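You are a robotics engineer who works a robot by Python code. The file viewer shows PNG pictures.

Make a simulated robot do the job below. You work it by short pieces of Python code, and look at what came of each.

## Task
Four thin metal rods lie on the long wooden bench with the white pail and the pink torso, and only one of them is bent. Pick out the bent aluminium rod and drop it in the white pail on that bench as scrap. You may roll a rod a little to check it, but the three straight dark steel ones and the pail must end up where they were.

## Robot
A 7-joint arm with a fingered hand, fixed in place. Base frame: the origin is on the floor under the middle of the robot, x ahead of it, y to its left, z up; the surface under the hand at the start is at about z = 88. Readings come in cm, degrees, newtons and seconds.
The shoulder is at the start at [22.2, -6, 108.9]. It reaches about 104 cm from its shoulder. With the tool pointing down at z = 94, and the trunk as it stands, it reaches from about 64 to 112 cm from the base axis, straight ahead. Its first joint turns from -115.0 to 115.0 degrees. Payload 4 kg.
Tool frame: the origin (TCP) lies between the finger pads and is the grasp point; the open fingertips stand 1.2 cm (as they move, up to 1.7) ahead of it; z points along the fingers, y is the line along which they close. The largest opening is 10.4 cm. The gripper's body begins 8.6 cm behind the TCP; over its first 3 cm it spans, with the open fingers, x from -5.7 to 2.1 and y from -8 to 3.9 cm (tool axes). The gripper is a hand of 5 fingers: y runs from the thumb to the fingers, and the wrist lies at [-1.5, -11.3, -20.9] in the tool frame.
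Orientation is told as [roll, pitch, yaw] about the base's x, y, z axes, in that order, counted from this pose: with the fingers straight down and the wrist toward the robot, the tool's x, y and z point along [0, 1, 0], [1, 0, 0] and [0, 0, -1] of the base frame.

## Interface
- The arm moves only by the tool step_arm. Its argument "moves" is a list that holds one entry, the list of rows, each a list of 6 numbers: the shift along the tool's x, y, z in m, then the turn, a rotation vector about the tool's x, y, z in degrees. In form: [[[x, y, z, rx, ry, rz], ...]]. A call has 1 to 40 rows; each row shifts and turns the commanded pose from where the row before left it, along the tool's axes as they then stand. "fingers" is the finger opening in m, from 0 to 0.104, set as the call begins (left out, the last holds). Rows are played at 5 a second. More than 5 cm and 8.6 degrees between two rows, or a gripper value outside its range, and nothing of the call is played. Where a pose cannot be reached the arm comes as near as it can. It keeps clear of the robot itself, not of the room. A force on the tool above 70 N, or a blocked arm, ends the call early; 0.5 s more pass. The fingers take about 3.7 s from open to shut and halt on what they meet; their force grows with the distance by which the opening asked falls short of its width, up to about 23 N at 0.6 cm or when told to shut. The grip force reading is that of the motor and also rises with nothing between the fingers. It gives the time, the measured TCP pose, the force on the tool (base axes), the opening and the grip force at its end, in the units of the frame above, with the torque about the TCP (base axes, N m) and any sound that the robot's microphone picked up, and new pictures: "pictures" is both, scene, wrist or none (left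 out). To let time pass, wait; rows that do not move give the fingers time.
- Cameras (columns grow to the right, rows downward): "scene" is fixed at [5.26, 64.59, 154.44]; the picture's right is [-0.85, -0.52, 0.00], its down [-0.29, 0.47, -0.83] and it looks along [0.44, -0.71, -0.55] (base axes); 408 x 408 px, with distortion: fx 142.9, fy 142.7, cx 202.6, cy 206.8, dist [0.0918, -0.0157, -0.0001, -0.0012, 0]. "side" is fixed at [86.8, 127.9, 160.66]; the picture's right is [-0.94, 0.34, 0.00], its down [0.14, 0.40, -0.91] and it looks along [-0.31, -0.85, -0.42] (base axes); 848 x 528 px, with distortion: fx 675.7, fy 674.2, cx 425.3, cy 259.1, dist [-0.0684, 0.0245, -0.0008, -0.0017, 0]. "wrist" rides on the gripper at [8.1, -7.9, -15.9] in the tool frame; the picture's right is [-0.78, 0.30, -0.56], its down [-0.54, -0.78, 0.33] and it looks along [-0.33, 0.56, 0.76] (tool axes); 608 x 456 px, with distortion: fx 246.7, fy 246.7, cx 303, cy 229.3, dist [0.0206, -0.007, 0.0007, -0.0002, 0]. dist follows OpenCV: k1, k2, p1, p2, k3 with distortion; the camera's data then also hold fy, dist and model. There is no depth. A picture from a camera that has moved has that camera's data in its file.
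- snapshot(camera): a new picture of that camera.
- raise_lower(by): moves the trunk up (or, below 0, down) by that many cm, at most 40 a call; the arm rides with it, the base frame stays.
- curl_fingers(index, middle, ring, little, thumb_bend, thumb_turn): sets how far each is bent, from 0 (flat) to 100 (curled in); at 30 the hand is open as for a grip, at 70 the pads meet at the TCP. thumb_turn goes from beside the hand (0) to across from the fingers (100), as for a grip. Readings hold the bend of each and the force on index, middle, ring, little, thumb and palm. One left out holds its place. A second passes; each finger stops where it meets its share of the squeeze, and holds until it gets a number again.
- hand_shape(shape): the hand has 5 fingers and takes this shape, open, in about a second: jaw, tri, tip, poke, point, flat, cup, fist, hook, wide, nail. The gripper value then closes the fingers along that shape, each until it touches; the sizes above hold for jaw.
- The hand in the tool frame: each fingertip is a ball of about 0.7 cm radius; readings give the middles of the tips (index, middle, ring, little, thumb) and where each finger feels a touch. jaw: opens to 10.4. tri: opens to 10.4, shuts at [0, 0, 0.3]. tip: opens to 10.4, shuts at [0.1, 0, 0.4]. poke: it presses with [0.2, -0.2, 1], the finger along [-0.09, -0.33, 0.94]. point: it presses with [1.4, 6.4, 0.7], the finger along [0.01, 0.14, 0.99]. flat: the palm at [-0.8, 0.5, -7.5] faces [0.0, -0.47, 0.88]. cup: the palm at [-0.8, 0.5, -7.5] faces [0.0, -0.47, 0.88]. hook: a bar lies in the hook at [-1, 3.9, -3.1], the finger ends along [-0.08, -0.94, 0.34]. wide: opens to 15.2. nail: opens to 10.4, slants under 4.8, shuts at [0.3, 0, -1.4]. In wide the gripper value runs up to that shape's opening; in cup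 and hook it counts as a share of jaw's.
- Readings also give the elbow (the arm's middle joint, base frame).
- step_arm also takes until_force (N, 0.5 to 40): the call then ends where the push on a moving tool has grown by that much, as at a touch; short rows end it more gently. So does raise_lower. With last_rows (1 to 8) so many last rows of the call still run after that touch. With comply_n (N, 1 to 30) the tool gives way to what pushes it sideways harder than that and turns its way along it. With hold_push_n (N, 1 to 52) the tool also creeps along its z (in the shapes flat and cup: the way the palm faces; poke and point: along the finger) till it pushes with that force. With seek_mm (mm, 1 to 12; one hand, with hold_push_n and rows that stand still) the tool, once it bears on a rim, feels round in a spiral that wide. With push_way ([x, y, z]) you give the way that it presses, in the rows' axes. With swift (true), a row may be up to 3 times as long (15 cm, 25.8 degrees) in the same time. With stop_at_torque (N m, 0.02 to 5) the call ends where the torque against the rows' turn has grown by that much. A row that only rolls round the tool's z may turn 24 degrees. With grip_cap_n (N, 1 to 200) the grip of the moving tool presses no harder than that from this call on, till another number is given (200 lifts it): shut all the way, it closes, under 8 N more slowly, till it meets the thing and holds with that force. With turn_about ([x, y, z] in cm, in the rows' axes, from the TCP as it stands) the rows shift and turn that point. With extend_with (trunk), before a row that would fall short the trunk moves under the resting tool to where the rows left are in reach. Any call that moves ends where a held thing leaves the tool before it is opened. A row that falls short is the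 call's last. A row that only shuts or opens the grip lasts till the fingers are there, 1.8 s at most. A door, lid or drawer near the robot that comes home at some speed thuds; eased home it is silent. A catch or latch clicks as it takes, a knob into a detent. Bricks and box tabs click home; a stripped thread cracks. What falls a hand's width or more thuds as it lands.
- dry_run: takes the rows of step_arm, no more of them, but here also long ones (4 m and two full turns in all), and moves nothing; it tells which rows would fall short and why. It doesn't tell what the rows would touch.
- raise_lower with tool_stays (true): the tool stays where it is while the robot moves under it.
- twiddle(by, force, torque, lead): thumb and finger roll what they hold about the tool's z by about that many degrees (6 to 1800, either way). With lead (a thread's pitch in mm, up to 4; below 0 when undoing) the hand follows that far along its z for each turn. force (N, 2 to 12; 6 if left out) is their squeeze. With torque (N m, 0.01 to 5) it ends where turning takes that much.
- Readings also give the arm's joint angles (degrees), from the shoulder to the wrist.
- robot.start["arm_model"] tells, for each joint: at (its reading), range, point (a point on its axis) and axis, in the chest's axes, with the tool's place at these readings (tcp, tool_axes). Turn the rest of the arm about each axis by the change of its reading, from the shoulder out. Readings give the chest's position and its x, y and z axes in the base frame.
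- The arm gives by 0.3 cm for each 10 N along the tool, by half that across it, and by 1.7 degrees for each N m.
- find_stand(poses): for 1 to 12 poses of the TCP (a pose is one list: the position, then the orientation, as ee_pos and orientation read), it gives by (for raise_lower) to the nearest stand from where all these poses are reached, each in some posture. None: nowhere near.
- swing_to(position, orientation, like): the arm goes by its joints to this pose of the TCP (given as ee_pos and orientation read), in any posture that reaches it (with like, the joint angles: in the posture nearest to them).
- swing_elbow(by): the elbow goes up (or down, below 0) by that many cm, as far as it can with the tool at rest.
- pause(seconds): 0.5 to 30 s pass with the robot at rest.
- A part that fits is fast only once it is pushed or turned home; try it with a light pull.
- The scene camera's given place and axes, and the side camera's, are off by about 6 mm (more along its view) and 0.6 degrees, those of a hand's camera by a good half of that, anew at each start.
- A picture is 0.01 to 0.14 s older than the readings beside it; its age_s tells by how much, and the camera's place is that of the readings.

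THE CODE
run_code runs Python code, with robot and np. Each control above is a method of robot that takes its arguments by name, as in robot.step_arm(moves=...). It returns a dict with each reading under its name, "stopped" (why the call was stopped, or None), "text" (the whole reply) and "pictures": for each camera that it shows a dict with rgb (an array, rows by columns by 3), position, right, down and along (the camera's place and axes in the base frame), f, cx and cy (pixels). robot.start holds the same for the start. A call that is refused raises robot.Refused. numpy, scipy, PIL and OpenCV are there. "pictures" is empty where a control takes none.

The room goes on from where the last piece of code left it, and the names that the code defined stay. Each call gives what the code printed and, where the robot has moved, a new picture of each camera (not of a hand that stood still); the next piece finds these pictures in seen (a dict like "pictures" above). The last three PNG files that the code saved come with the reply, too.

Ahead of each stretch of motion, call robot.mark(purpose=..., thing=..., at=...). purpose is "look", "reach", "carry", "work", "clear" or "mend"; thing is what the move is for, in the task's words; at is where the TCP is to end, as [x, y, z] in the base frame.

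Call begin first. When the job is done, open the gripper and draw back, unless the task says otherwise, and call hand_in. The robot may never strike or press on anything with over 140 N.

Request:
begin()

```text
The code runs in /workdir/runs/start0.
clock: 0.0
ee_pos: [54.19, 29.0, 137.51]
orientation: [0.0, 0.1, 0.0]
contact_force: [-0.2, -0.3, 0.4]
torque: [-0.01, 0.02, 0.01]
width: 10.41
grip_force: 0.1
shape: jaw
bend: [30.0, 30.0, 30.0, 30.0, 30.0, 97.0]
finger forces: [0.0, 0.1, 0.1, 0.1, 0.1, 0.0]
fingertips: [[0.62, 5.78, 0.28], [-1.21, 5.94, 0.4], [-2.79, 5.88, -0.02], [-4.28, 5.73, -1.9], [0.04, -5.89, 0.19]]
joint angles: [-50.7, -2.6, 7.3, 87.9, -31.5, 75.4, 60.9]
elbow: [23.14, -4.16, 151.42]
trunk travel left (down, up): [-62.4, 28.6]
chest position: [22.25, -0.05, 108.85]
chest axes: [[1.0, 0.0002, -0.0007], [-0.0002, 1.0, -0.0002], [0.0007, 0.0002, 1.0]]
at 0 s; pictures: scene, wrist, side
```

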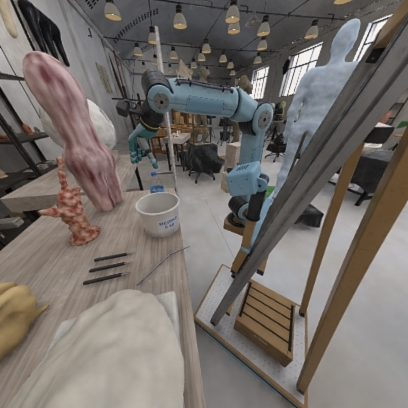

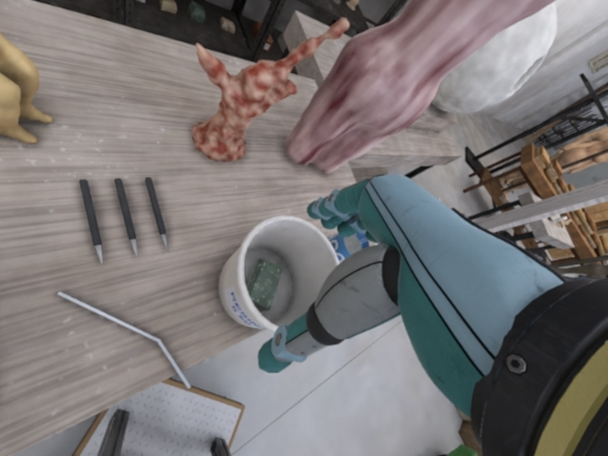

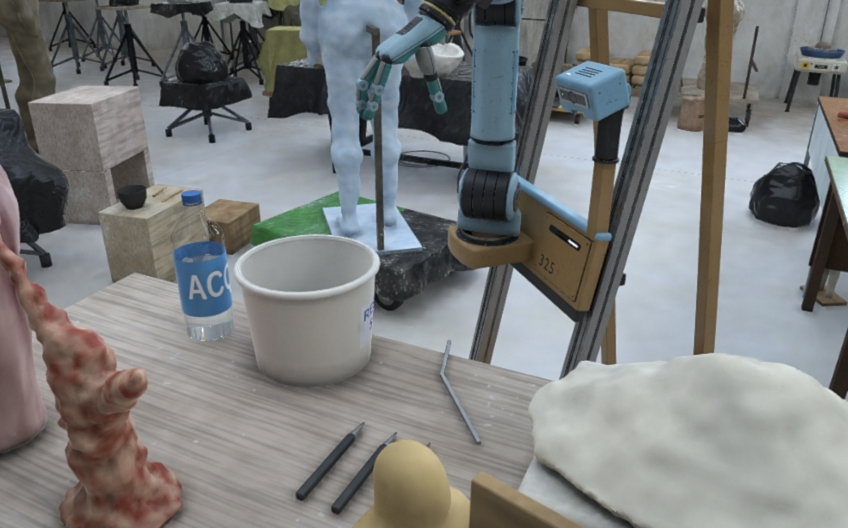

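```python
from PIL import Image
import cv2, json
S=robot.start
print(S.keys())
for k,v in S['pictures'].items():
    print(k,{a:b for a,b in v.items() if a!='rgb'})
    Image.fromarray(v['rgb']).resize((v['rgb'].shape[1]*2,v['rgb'].shape[0]*2),Image.LANCZOS).save(f'{k}0.png')
print(S['arm_model'])
print(S['text'])
```

```text
dict_keys(['stopped', 'text', 'clock', 'ee_pos', 'orientation', 'contact_force', 'torque', 'width', 'grip_force', 'shape', 'bend', 'finger forces', 'fingertips', 'joint angles', 'elbow', 'trunk travel left (down, up)', 'chest position', 'chest axes', 'pictures', 'arm_model'])
scene {'position': array([  5.26,  64.59, 154.44]), 'right': array([-0.8511, -0.5249,  0.    ]), 'down': array([-0.2912,  0.4721, -0.832 ]), 'along': array([ 0.4368, -0.7082, -0.5547]), 'f': 142.9, 'cx': 202.6, 'cy': 206.8, 'fy': 142.7, 'dist': array([ 0.0918, -0.0157, -0.0001, -0.0012,  0.    ]), 'model': 'radial', 'age_s': 0.099}
wrist {'position': array([ 46.25,  37.09, 153.33]), 'right': array([ 0.2968, -0.7765,  0.5558]), 'down': array([-0.7769, -0.5348, -0.3323]), 'along': array([ 0.5553, -0.3332, -0.762 ]), 'f': 246.7, 'cx': 303.0, 'cy': 229.3, 'fy': 246.7, 'dist': array([ 0.0206, -0.007 ,  0.0007, -0.0002,  0.    ]), 'model': 'radial', 'age_s': 0.015}
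side {'position': array([ 86.8 , 127.9 , 160.66]), 'right': array([-0.9413,  0.3375,  0.    ]), 'down': array([ 0.1427,  0.398 , -0.9062]), 'along': array([-0.3058, -0.8531, -0.4228]), 'f': 675.7, 'cx': 425.3, 'cy': 259.1, 'fy': 674.2, 'dist': array([-0.0684,  0.0245, -0.0008, -0.0017,  0.    ]), 'model': 'radial', 'age_s': 0.082}
{'at': [-50.7, -2.56, 7.32, 87.88, -31.48, 75.35, 60.89], 'range': [[-112.0, 112.0], [-18.0, 155.0], [-147.0, 147.0], [2.0, 147.0], [-164.0, 164.0], [-115.0, 115.0], [-172.0, 172.0]], 'point': [[-0.07, -6.02, -9.95], [-0.07, -6.02, 0.05], [-0.44, -6.46, 12.76], [0.82, -4.1, 42.59], [6.97, 5.81, 47.56], [20.46, 27.43, 49.65], [24.67, 27.44, 44.06]], 'axis': [[0.0007, 0.0002, -1.0], [-0.7739, 0.6334, -0.0004], [-0.029, -0.0347, 0.999], [-0.8482, 0.5297, -0.0062], [0.5275, 0.8456, 0.0817], [-0.698, 0.4862, -0.5258], [0.6019, 0.0006, -0.7985]], 'slides': [False, False, False, False, False, False, False], 'tcp': [31.81, 28.95, 28.73], 'tool_axes': [[-0.0006, 1.0, 0.0003], [1.0, 0.0006, 0.0002], [0.0002, 0.0003, -1.0]]}
clock: 0.0
ee_pos: [54.19, 29.0, 137.51]
orientation: [0.0, 0.1, 0.0]
contact_force: [-0.2, -0.3, 0.4]
torque: [-0.01, 0.02, 0.01]
width: 10.41
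grip_force: 0.1
shape: jaw
bend: [30.0, 30.0, 30.0, 30.0, 30.0, 97.0]
finger forces: [0.0, 0.1, 0.1, 0.1, 0.1, 0.0]
fingertips: [[0.62, 5.78, 0.28], [-1.21, 5.94, 0.4], [-2.79, 5.88, -0.02], [-4.28, 5.73, -1.9], [0.04, -5.89, 0.19]]
joint angles: [-50.7, -2.6, 7.3, 87.9, -31.5, 75.4, 60.9]
elbow: [23.14, -4.16, 151.42]
trunk travel left (down, up): [-62.4, 28.6]
chest position: [22.25, -0.05, 108.85]
chest axes: [[1.0, 0.0002, -0.0007], [-0.0002, 1.0, -0.0002], [0.0007, 0.0002, 1.0]]
at 0 s; pictures: scene0.png, wrist0.png, side0.png
```

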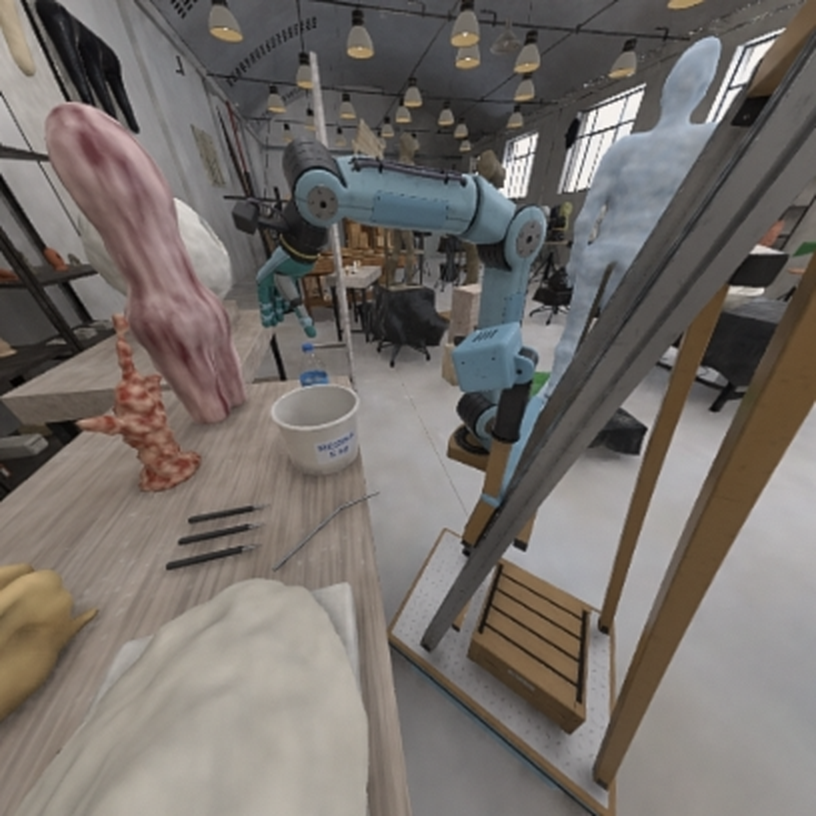

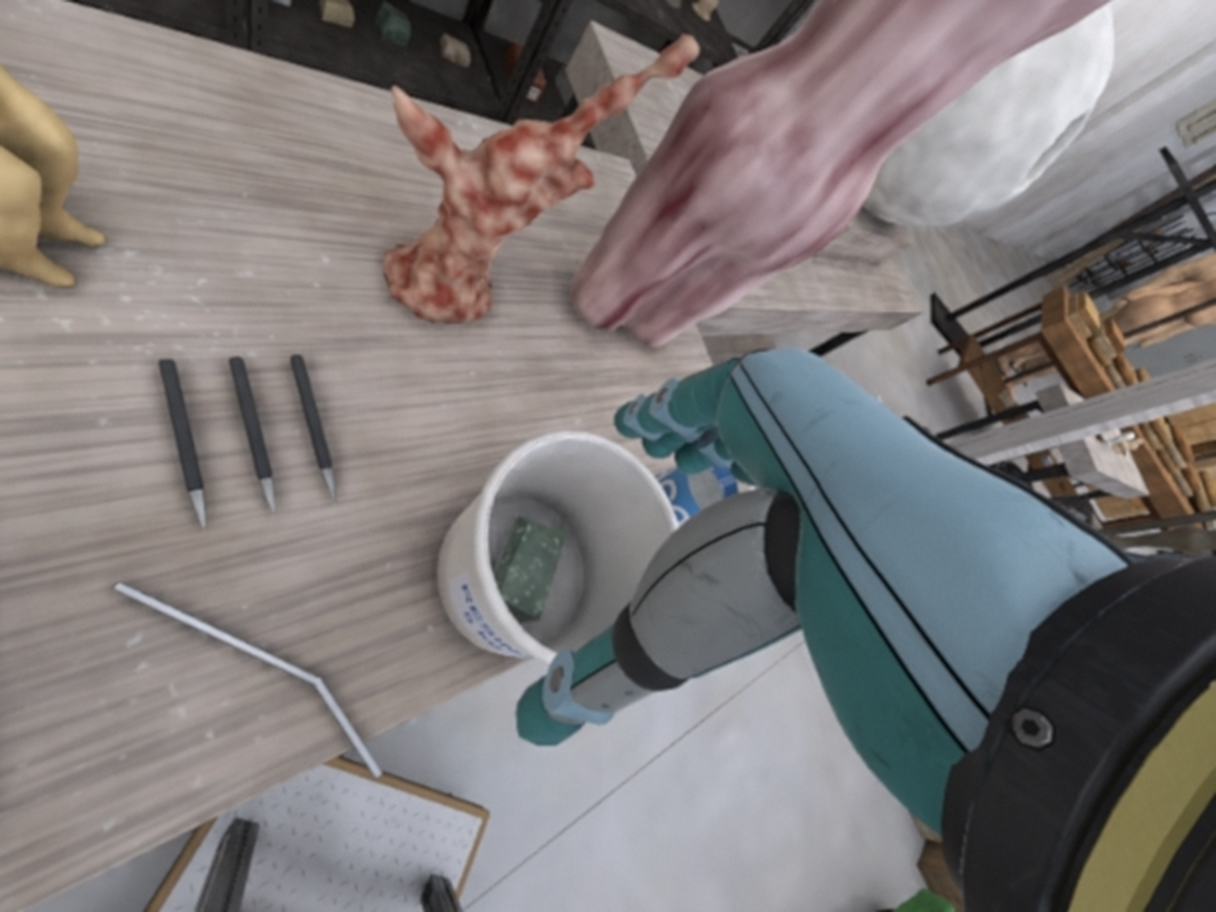

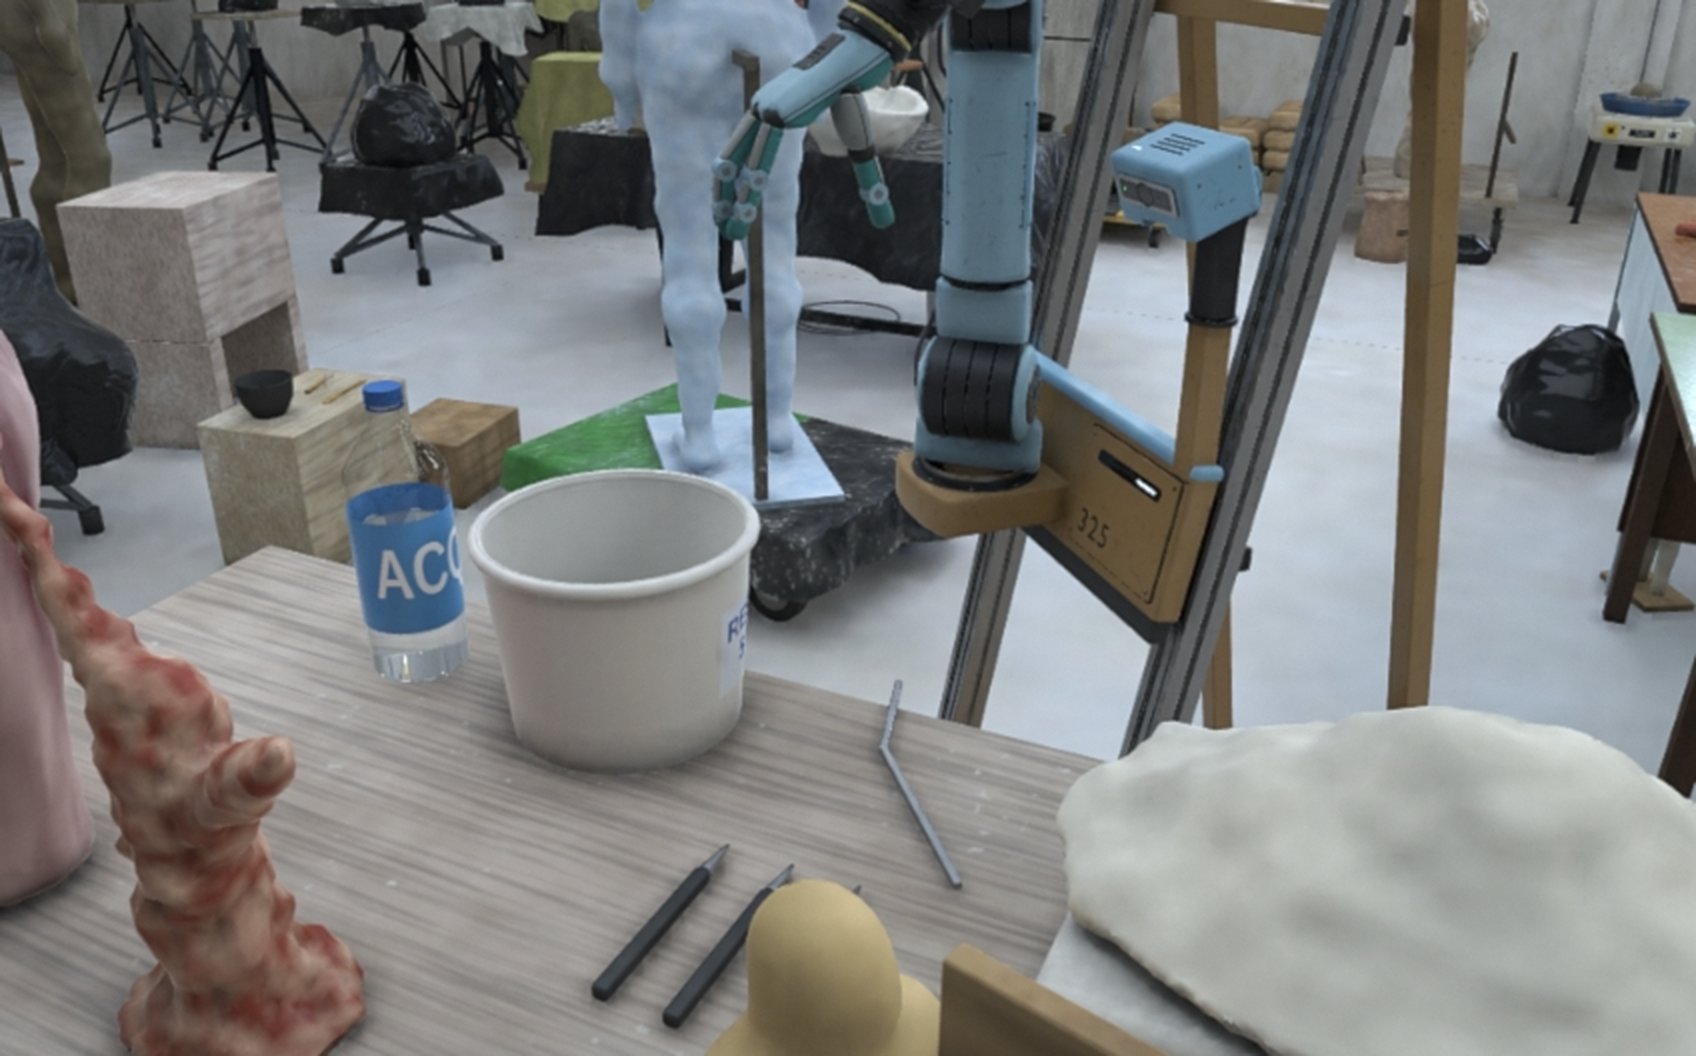

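```python
def K(c): return np.array([[c['f'],0,c['cx']],[0,c.get('fy',c['f']),c['cy']],[0,0,1.]])
def Rm(c): return np.array([c['right'],c['down'],c['along']])
def ray(c,uv):
    p=cv2.undistortPointsIter(np.array([[uv]],float),K(c),np.array(c['dist'],float),None,None,(cv2.TERM_CRITERIA_COUNT|cv2.TERM_CRITERIA_EPS,100,1e-10))[0,0]
    d=Rm(c).T@np.array([p[0],p[1],1]); return np.array(c['position'],float),d/np.linalg.norm(d)
def onz(c,uv,z):
    o,d=ray(c,uv); return o+d*(z-o[2])/d[2]
def proj(c,P):
    P=np.atleast_2d(np.array(P,float)); Q=(P-c['position'])@Rm(c).T
    return cv2.projectPoints(Q,np.zeros(3),np.zeros(3),K(c),np.array(c['dist'],float))[0][:,0]
def tri(obs):
    A=np.zeros((3,3));b=np.zeros(3);rs=[]
    for c,uv in obs:
        o,d=ray(c,uv);M=np.eye(3)-np.outer(d,d);A+=M;b+=M@o;rs.append((o,M))
    P=np.linalg.solve(A,b); return P,[round(float(np.linalg.norm(M@(P-o))),2) for o,M in rs]
def crop(c,box,s,name,pts=None):
    im=Image.fromarray(c['rgb']).crop(box).resize(((box[2]-box[0])*s,(box[3]-box[1])*s),Image.BICUBIC)
    a=np.array(im)
    if pts is not None:
        for p in pts:
            cv2.circle(a,(int(round((p[0]-box[0]+.5)*s-.5)),int(round((p[1]-box[1]+.5)*s-.5))),2,(255,0,0),-1)
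    Image.fromarray(a).save(name)
P0=S['pictures']; sc,wr,sd=P0['scene'],P0['wrist'],P0['side']
crop(wr,(40,270,220,400),6,'a.png'); crop(sd,(410,325,520,455),8,'b.png'); crop(sc,(120,230,210,300),12,'c.png')
```

```text
at 0 s; pictures: a.png, b.png, c.png
```

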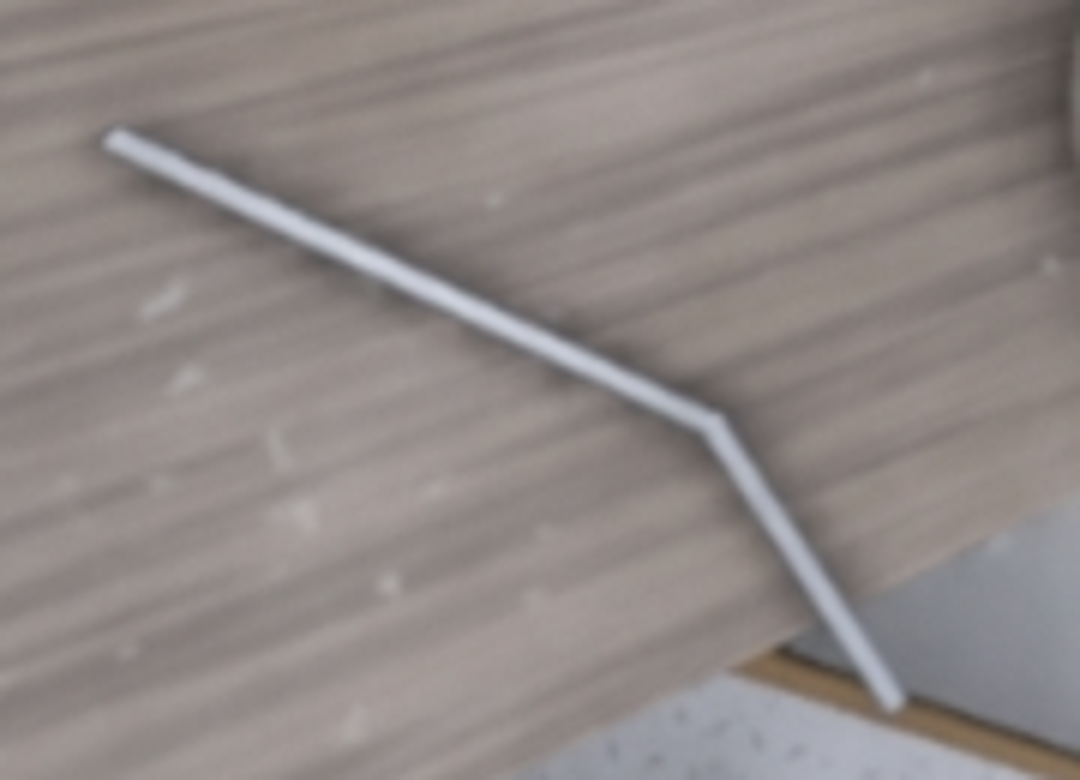

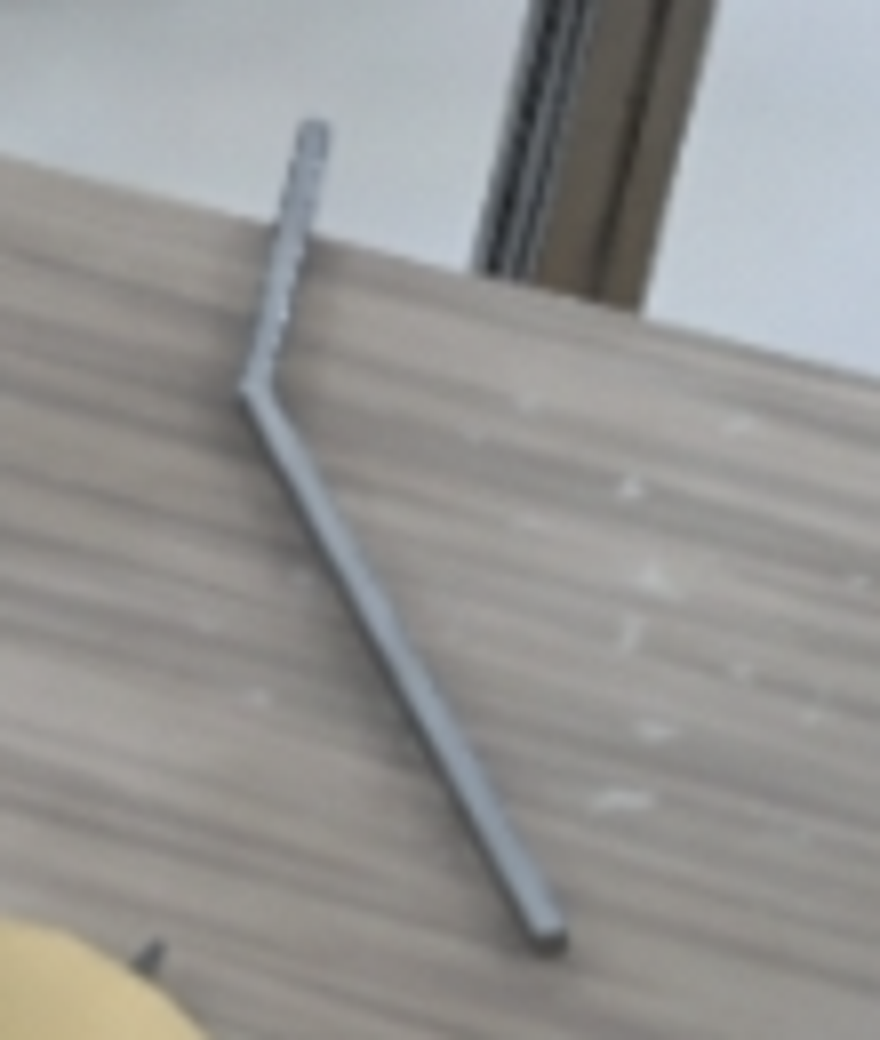

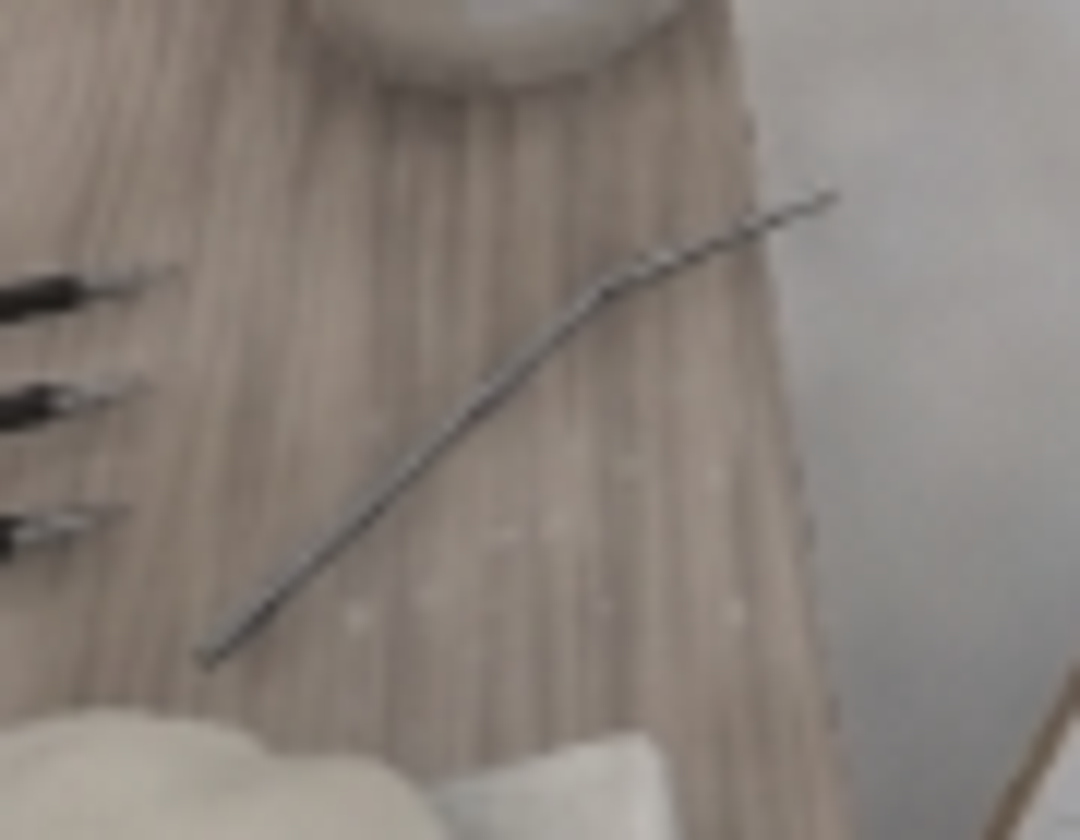

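```python
def uc(box,s,p): return (box[0]+(p[0]+.5)/s-.5, box[1]+(p[1]+.5)/s-.5)
bw,bs,bc=(40,270),(410,325),(120,230)
feat={
'A':[uc(bw,6,(109,137)),uc(bs,8,(550,940)),uc(bc,12,(203,660))],
'B':[uc(bw,6,(712,423)),uc(bs,8,(254,392)),uc(bc,12,(606,288))],
'C':[uc(bw,6,(898,709)),uc(bs,8,(315,124)),uc(bc,12,(836,193))],
't1':[uc((0,0),2,(204,527)),uc((0,0),2,(858,886)),uc(bc,12,(125,514))],
't2':[uc((0,0),2,(273,511)),uc((0,0),2,(792,865)),uc(bc,12,(142,388))],
't3':[uc((0,0),2,(334,498)),uc((0,0),2,(728,845)),uc(bc,12,(178,270))],
'e2':[uc((0,0),2,(236,358)),uc((0,0),2,(671,1018)),uc((0,0),2,(178,542))],
'e3':[uc((0,0),2,(296,355)),uc((0,0),2,(600,993)),uc((0,0),2,(188,520))],
}
for k,v in feat.items():
    print(k,'all',*tri(zip([wr,sd,sc],v)),'w+s',*tri(zip([wr,sd],v[:2])))
    print('   on88.3',[onz(c,p,88.3).round(1) for c,p in zip([wr,sd,sc],v)])
```

```text
A all [49.59484931 50.11540495 88.29317773] [0.68, 0.34, 0.75] w+s [49.746745   50.65435509 88.42143705] [0.29, 0.29]
   on88.3 [array([49.5, 50.8, 88.3]), array([50. , 50.4, 88.3]), array([49.5, 49.4, 88.3])]
B all [48.29403878 30.10777127 88.19696873] [0.65, 0.3, 0.71] w+s [48.48880371 30.66617736 88.37861646] [0.28, 0.28]
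   on88.3 [array([48.2, 30.8, 88.3]), array([48.7, 30.4, 88.3]), array([48.1, 29.4, 88.3])]
C all [42.54928086 19.69396904 88.08910666] [0.47, 0.36, 0.36] w+s [42.68717869 20.0284851  88.24409538] [0.36, 0.36]
   on88.3 [array([42.4, 20.2, 88.3]), array([43. , 19.9, 88.3]), array([42.4, 19.4, 88.3])]
t1 all [57.22540604 47.86701153 88.41586392] [0.63, 0.3, 0.64] w+s [57.37447557 48.34786407 88.61048699] [0.29, 0.29]
   on88.3 [array([57.2, 48.5, 88.3]), array([57.5, 47.9, 88.3]), array([57.2, 47.2, 88.3])]
t2 all [61.56603896 43.87335634 88.5916693 ] [0.5, 0.23, 0.51] w+s [61.68175968 44.26946245 88.76562458] [0.23, 0.23]
   on88.3 [array([61.6, 44.4, 88.3]), array([61.7, 43.6, 88.3]), array([61.7, 43.3, 88.3])]
t3 all [65.81501961 39.4175972  88.49203186] [0.72, 0.22, 0.8] w+s [65.9876021  40.05153892 88.78960659] [0.16, 0.16]
   on88.3 [array([66. , 40.1, 88.3]), array([66. , 39.3, 88.3]), array([65.7, 38.6, 88.3])]
e2 all [74.76410007 56.94496038 88.69154707] [0.71, 0.18, 0.79] w+s [74.9060808  57.53603733 89.06934129] [0.08, 0.08]
   on88.3 [array([75.2, 57.8, 88.3]), array([74.8, 56.7, 88.3]), array([74.8, 56.2, 88.3])]
e3 all [79.1160138  52.7514312  88.71562312] [0.73, 0.24, 0.86] w+s [79.23082866 53.4087808  89.02790898] [0.02, 0.02]
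   on88.3 [array([79.6, 53.6, 88.3]), array([79.2, 52.6, 88.3]), array([79.3, 51.9, 88.3])]
at 0 s; pictures: none, as the robot has not moved
```

```python
crop(wr,(205,200,355,345),7,'a.png'); crop(sd,(220,220,400,400),6,'b.png'); crop(sc,(125,180,195,245),14,'c.png')
```

```text
at 0 s; pictures: a.png, b.png, c.png
```

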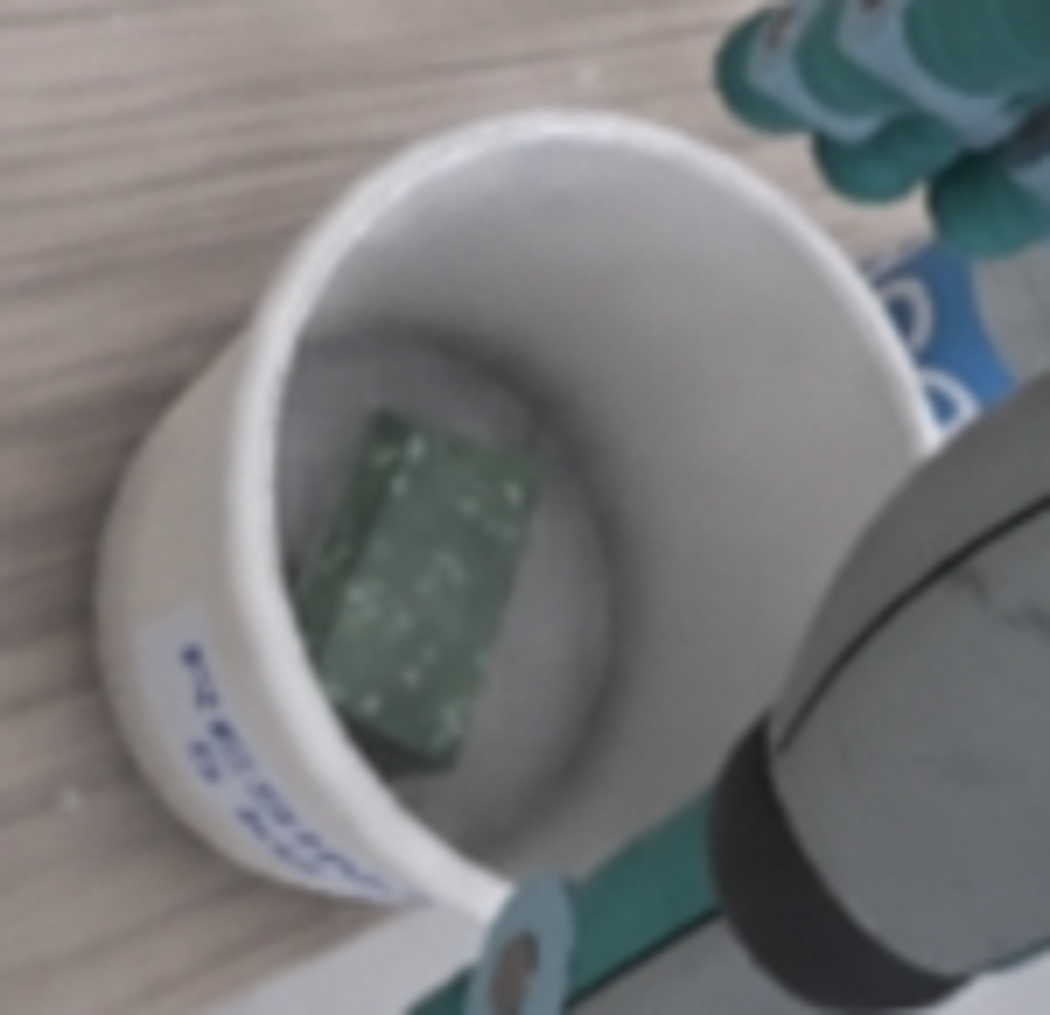

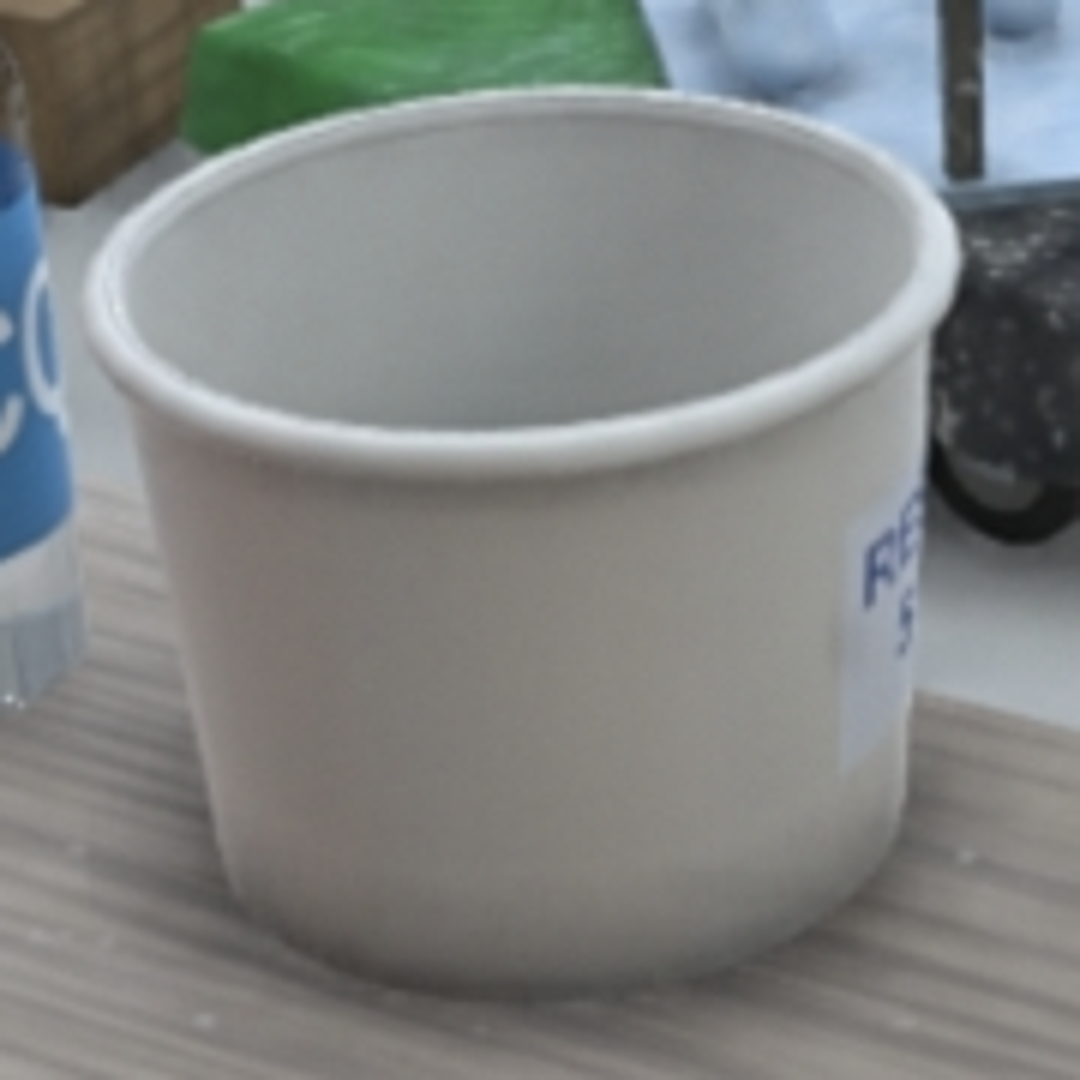

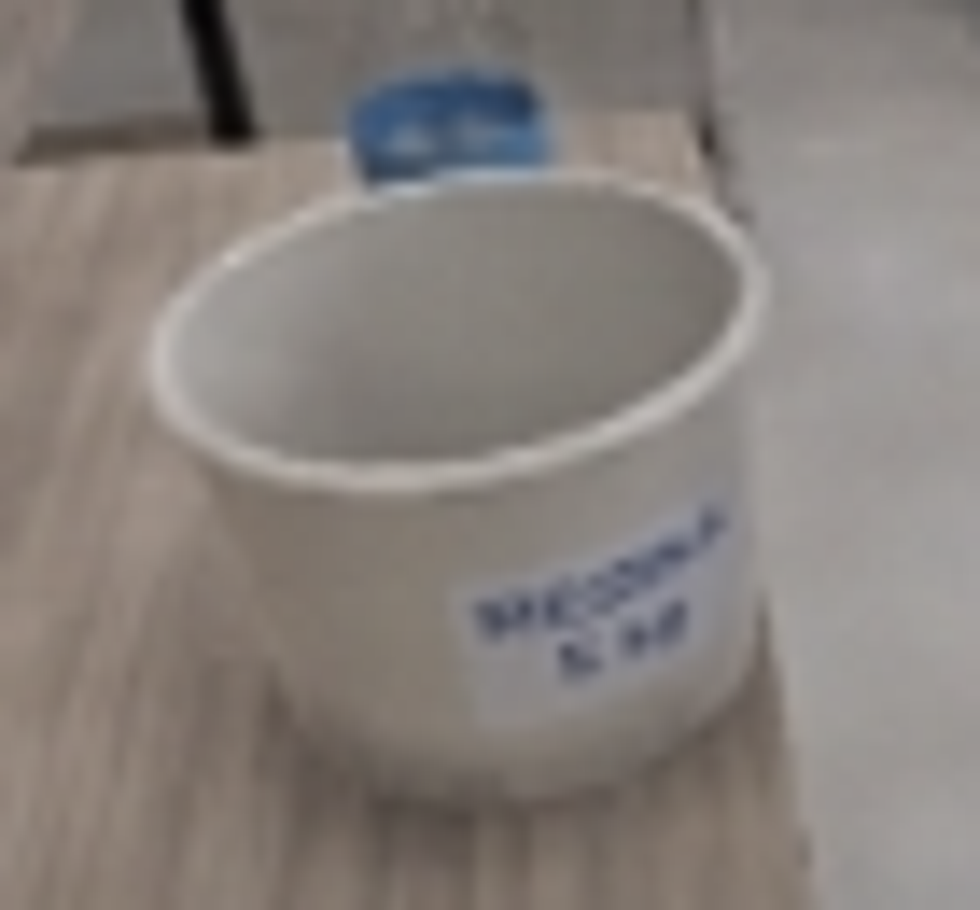

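```python
from scipy.optimize import least_squares
rw=[uc((205,200),7,p) for p in [(490,900),(400,830),(320,720),(268,590),(253,470),(275,340),(340,230),(440,155),(560,127),(680,155),(790,240),(870,335),(925,435)]]
rs_=[uc((220,220),6,p) for p in [(105,300),(140,365),(230,420),(350,445),(480,452),(620,440),(760,405),(870,345),(938,260),(900,180),(800,127),(680,102),(550,96),(400,112),(270,150),(160,215)]]
rc=[uc((125,180),14,p) for p in [(165,365),(200,435),(290,472),(400,477),(520,462),(640,415),(720,355),(757,285),(710,215),(610,180),(480,178),(340,208),(230,260)]]
def fit(sets,z=None):
    def f(x):
        zz=x[3] if z is None else z
        return [np.linalg.norm(onz(c,p,zz)[:2]-x[:2])-x[2] for c,ps in sets for p in ps]
    r=least_squares(f,[68,18,12,106]); return r.x.round(2),np.std(r.fun).round(2)
print('all',fit([(wr,rw),(sd,rs_),(sc,rc)]))
print('w+s',fit([(wr,rw),(sd,rs_)]))
for s in [(wr,rw),(sd,rs_),(sc,rc)]: print(fit([s],107))
bw_=[uc((205,200),7,p) for p in [(100,560),(100,650),(140,750),(220,845),(320,895)]]
bs_=[uc((220,220),6,p) for p in [(235,900),(300,950),(400,985),(520,997),(640,990),(760,955),(850,895),(900,830)]]
print('base',fit([(wr,bw_),(sd,bs_)],88))
print('inner base',fit([(wr,[uc((205,200),7,p) for p in [(320,345),(410,330),(500,380),(580,470),(620,580),(605,720),(550,810),(490,850)]])],88.6))
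for z in (91,92,93):
  print('block',[onz(wr,uc((205,200),7,p),z).round(1) for p in [(412,425),(542,462),(452,768),(320,690)]])
print('block base',[onz(wr,uc((205,200),7,p),88.6).round(1) for p in [(375,412),(390,775)]])
print('edge',[onz(wr,uc((0,0),2,p),88).round(1) for p in [(40,905),(330,760),(520,665)]],[onz(sd,uc((0,0),2,p),88).round(1) for p in [(1100,760),(760,672),(270,546)]])
print('bottle cap',tri([(sd,(191.5,195)),(sc,(153.5,173))]))
print('clay',[onz(sd,uc((0,0),2,p),z).round(1) for p,z in [((1070,915),88.5),((1035,980),88.5),((1060,820),95),((1160,725),95)]], [onz(sc,uc((0,0),2,p),z).round(1) for p,z in [((350,584),88.5),((125,642),88.5),((255,580),97)]])
print('red tip',tri([(wr,(343,22)),(sc,(59.5,158))]), 'torso base',onz(wr,(305,160),88))
```

```text
all (array([ 69.1 ,  14.53,  12.68, 107.4 ]), np.float64(0.33))
w+s (array([ 69.16,  15.05,  12.63, 107.6 ]), np.float64(0.22))
(array([ 69.29,  14.89,  12.74, 106.  ]), np.float64(0.18))
(array([ 69.17,  13.67,  12.78, 106.  ]), np.float64(0.12))
(array([ 69.51,  13.63,  12.65, 106.  ]), np.float64(0.17))
base (array([ 69.35,  14.86,  11.33, 106.  ]), np.float64(0.14))
inner base (array([ 69.3 ,  14.85,  10.77, 106.  ]), np.float64(0.19))
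block [array([74.9, 17.8, 91. ]), array([76.5, 12. , 91. ]), array([63.6, 10.7, 91. ]), array([63.9, 16.8, 91. ])]
block [array([74.4, 18.1, 92. ]), array([76. , 12.4, 92. ]), array([63.4, 11.2, 92. ]), array([63.6, 17.1, 92. ])]
block [array([74. , 18.4, 93. ]), array([75.5, 12.8, 93. ]), array([63.1, 11.6, 93. ]), array([63.4, 17.5, 93. ])]
block base [array([75.7, 18.8, 88.6]), array([63. , 12. , 88.6])]
edge [array([28. , 39.8, 88. ]), array([42.3, 25.5, 88. ]), array([58.1,  9.6, 88. ])] [array([30.4, 38.7, 88. ]), array([55.6, 13.2, 88. ]), array([104.2, -35.3,  88. ])]
bottle cap (array([ 87.84463245,  -2.23732366, 117.06766857]), [0.22, 0.22])
clay [array([43.2, 57. , 88.5]), array([48.9, 62.3, 88.5]), array([42.8, 53.4, 95. ]), array([28.4, 44.5, 95. ])] [array([32.6, 43.1, 88.5]), array([61.3, 70.6, 88.5]), array([45. , 54.3, 97. ])]
red tip (array([108.0928928 ,  36.14081418, 132.76301492]), [0.98, 0.98]) torso base [122.54572539  18.46004035  88.        ]
at 0 s; pictures: none, as the robot has not moved
```

```python
from scipy.spatial.transform import Rotation as Rot, Slerp
R0=np.array([[0,1,0],[1,0,0],[0,0,-1.]]).T
def o2R(o): return Rot.from_euler('xyz',o,degrees=True).as_matrix()@R0
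def R2o(R): return Rot.from_matrix(R@R0.T).as_euler('xyz',degrees=True)
def rows_from(poses):
    rows=[]
    for (p,R),(q,Q) in zip(poses[:-1],poses[1:]):
        rows.append([float(x) for x in np.r_[R.T@(np.array(q)-p)/100,Rot.from_matrix(R.T@Q).as_rotvec(degrees=True)]])
    return rows
def line(p,R,q,Q,n,ease=True):
    sl=Slerp([0,1],Rot.from_matrix([R,Q])); t=np.linspace(0,1,n+1)
    if ease: t=0.4*t+0.6*(t*t*(3-2*t))
    return [(np.array(p)+(np.array(q)-p)*s,sl(min(s,1)).as_matrix()) for s in t]
def pose(r): return np.array(r['ee_pos'],float),o2R(r['orientation'])
A=np.array([49.7,50.65,88.4]);B=np.array([48.4,30.65,88.4]);C=np.array([42.6,20.05,88.4])
u=(A-B)/np.linalg.norm(A-B); yaw=np.degrees(np.arctan2(u[1],u[0]))-90
print(yaw)
# clearance model of the hand (tool frame spheres)
sph=[]
for x in np.linspace(-4.6,1.2,5):
    for t in np.linspace(0,1,6):
        sph.append((np.array([x,3-9*t,-8.5-6*t]),1.6))
for x in (-4.8,-3,-1.2):
    for y,z in [(3,-5),(2,-2.3),(0,-3),(-1,-5)]: sph.append((np.array([x,y,z]),1.1))
for y,z in [(2.5,-0.5),(4,-3),(4.5,-6),(-2.5,-0.5),(-4,-3),(-4.5,-6),(-4.5,-9)]: sph.append((np.array([0.5,y,z]),1.5))
sph+= [(np.array([-1.5,-6.5,-14.5]),4.3),(np.array([-1.5,-11.3,-20.9]),6),(np.array([8.1,-7.9,-15.9]),3.5)]
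pc=np.array([69.2,14.9]); ang=np.linspace(0,2*np.pi,180)
rim=np.c_[pc[0]+12.65*np.cos(ang),pc[1]+12.65*np.sin(ang),np.full(180,107.5)]
def clear(p,R,S=sph): return min(np.min(np.linalg.norm(rim-(p+R@c),axis=1))-r-0.65 for c,r in S)
for d in (5,7,9):
  G=B+u*d; Rg=o2R([0,0,yaw]); Tg=G-Rg@np.array([0.3,0,-1.2])
  loc=[Rg.T@(X-Tg) for X in (A,B,C)]
  rod=[(loc[0]*t+loc[1]*(1-t),0.4) for t in np.linspace(0,1,30)]
  for tilt in (45,50,55,60,70):
    R=o2R([tilt,0,0]); best=None
    for cz in np.arange(89.5,100,0.5):
      cand=[]
      for cx in np.arange(-7,7.1,1):
        for cy in np.arange(-9,0,1):
          if np.hypot(cx,cy)>8.7: continue
          p=np.array([pc[0]+cx,pc[1]+cy,cz])-R@loc[2]
          cand.append((min(clear(p,R),clear(p,R,rod)),cx,cy,p))
      b=max(cand,key=lambda a:a[0])
      if b[0]>2.2: print(d,tilt,cz,round(b[0],1),b[1],b[2],b[3].round(1)); break
```

```text
-3.7189939731580495
5 45 93.0 2.3 -2.0 -7 [ 72.3  19.8 103.2]
5 50 93.0 2.4 -2.0 -5 [ 72.3  20.9 104.2]
5 55 93.5 2.4 -3.0 -3 [ 71.3  21.9 105.6]
5 60 94.0 2.3 -3.0 -2 [ 71.3  21.8 107. ]
5 70 96.5 2.6 -1.0 -1 [ 73.3  20.4 110.8]
7 45 92.0 2.4 -3.0 -8 [ 71.3  20.2 103.6]
7 50 91.5 2.3 -3.0 -6 [ 71.3  21.2 104.3]
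7 55 92.0 2.4 -2.0 -5 [ 72.3  21.  105.8]
7 60 92.5 2.4 -3.0 -3 [ 71.3  21.8 107.2]
7 70 94.0 2.3 -2.0 -1 [ 72.3  21.1 110.2]
9 45 92.0 2.4 -3.0 -8 [ 71.3  21.6 105. ]
9 50 90.0 2.5 -3.0 -7 [ 71.3  21.5 104.3]
9 55 90.5 2.5 -4.0 -5 [ 70.3  22.2 105.9]
9 60 90.5 2.3 -3.0 -4 [ 71.3  21.8 106.9]
9 70 92.0 2.4 -3.0 -1 [ 71.3  21.7 110.1]
at 0 s; pictures: none, as the robot has not moved
```

```python
p0,Ra=pose(S)
G=B+u*7; Rg=o2R([0,0,yaw])
way=[(p0,Ra),(np.r_[G[:2],96],Rg),(np.r_[G[:2],87.5],Rg),(np.r_[G[:2],100],Rg),(np.array([58,34,122]),o2R([30,0,0])),(np.array([71.5,23,126]),o2R([55,0,0])),(np.array([71.5,21,106]),o2R([55,0,0]))]
r=robot.dry_run(moves=[rows_from(way)]); print(r['text'])
for yw in (-30,-50):
    way2=way[:4]+[(np.array([58,34,122]),o2R([30,0,yw/2])),(np.array([74,21,126]),o2R([55,0,yw])),(np.array([74,19,106]),o2R([55,0,yw]))]
    print(yw,robot.dry_run(moves=[rows_from(way2)])['text'])
cam=np.r_[G[:2],88]+Rg@np.array([8.1,-7.9,-15.9]); print(cam)
pts=[cam+np.array([dx,dy,dz]) for dx in(-4,4) for dy in(-4,4) for dz in (-4,)]
crop(sd,(380,260,848,528),2,'a.png',proj(sd,pts)); crop(sc,(60,200,260,408),5,'b.png',proj(sc,pts))
```

```text
every row is in reach
fingertips at the last pose, as now bent (base frame): [[77.2, 21.6, 106.4], [77.3, 20.7, 105.0], [77.3, 19.4, 103.8], [77.1, 17.0, 103.7], [65.5, 21.2, 106.0]]
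-30 would fall short: row 6 (row 6: joint 1, 2 at its end (1 is at the shoulder); short by 2.7 cm and 0.0 degrees; another posture of the arm reaches the last pose; with extend_with the robot looks for a place from which the rows are in reach)
fingertips at the last pose, as now bent (base frame): [[79.2, 16.6, 106.4], [78.9, 15.8, 105.0], [78.2, 14.7, 103.8], [76.9, 12.7, 103.7], [68.9, 22.1, 106.0]]
-50 would fall short: row 6 (row 6: joint 7 at its end (1 is at the shoulder); short by 18.1 cm and 0.0 degrees; another posture of the arm reaches the last pose; with extend_with the robot looks for a place from which the rows are in reach)
fingertips at the last pose, as now bent (base frame): [[78.1, 14.9, 106.4], [77.5, 14.3, 105.0], [76.5, 13.5, 103.8], [74.5, 12.1, 103.7], [70.3, 23.6, 106.0]]
[ 41.49606918  46.23062063 103.9       ]
at 0 s; pictures: scene, wrist, side, a.png, b.png
```

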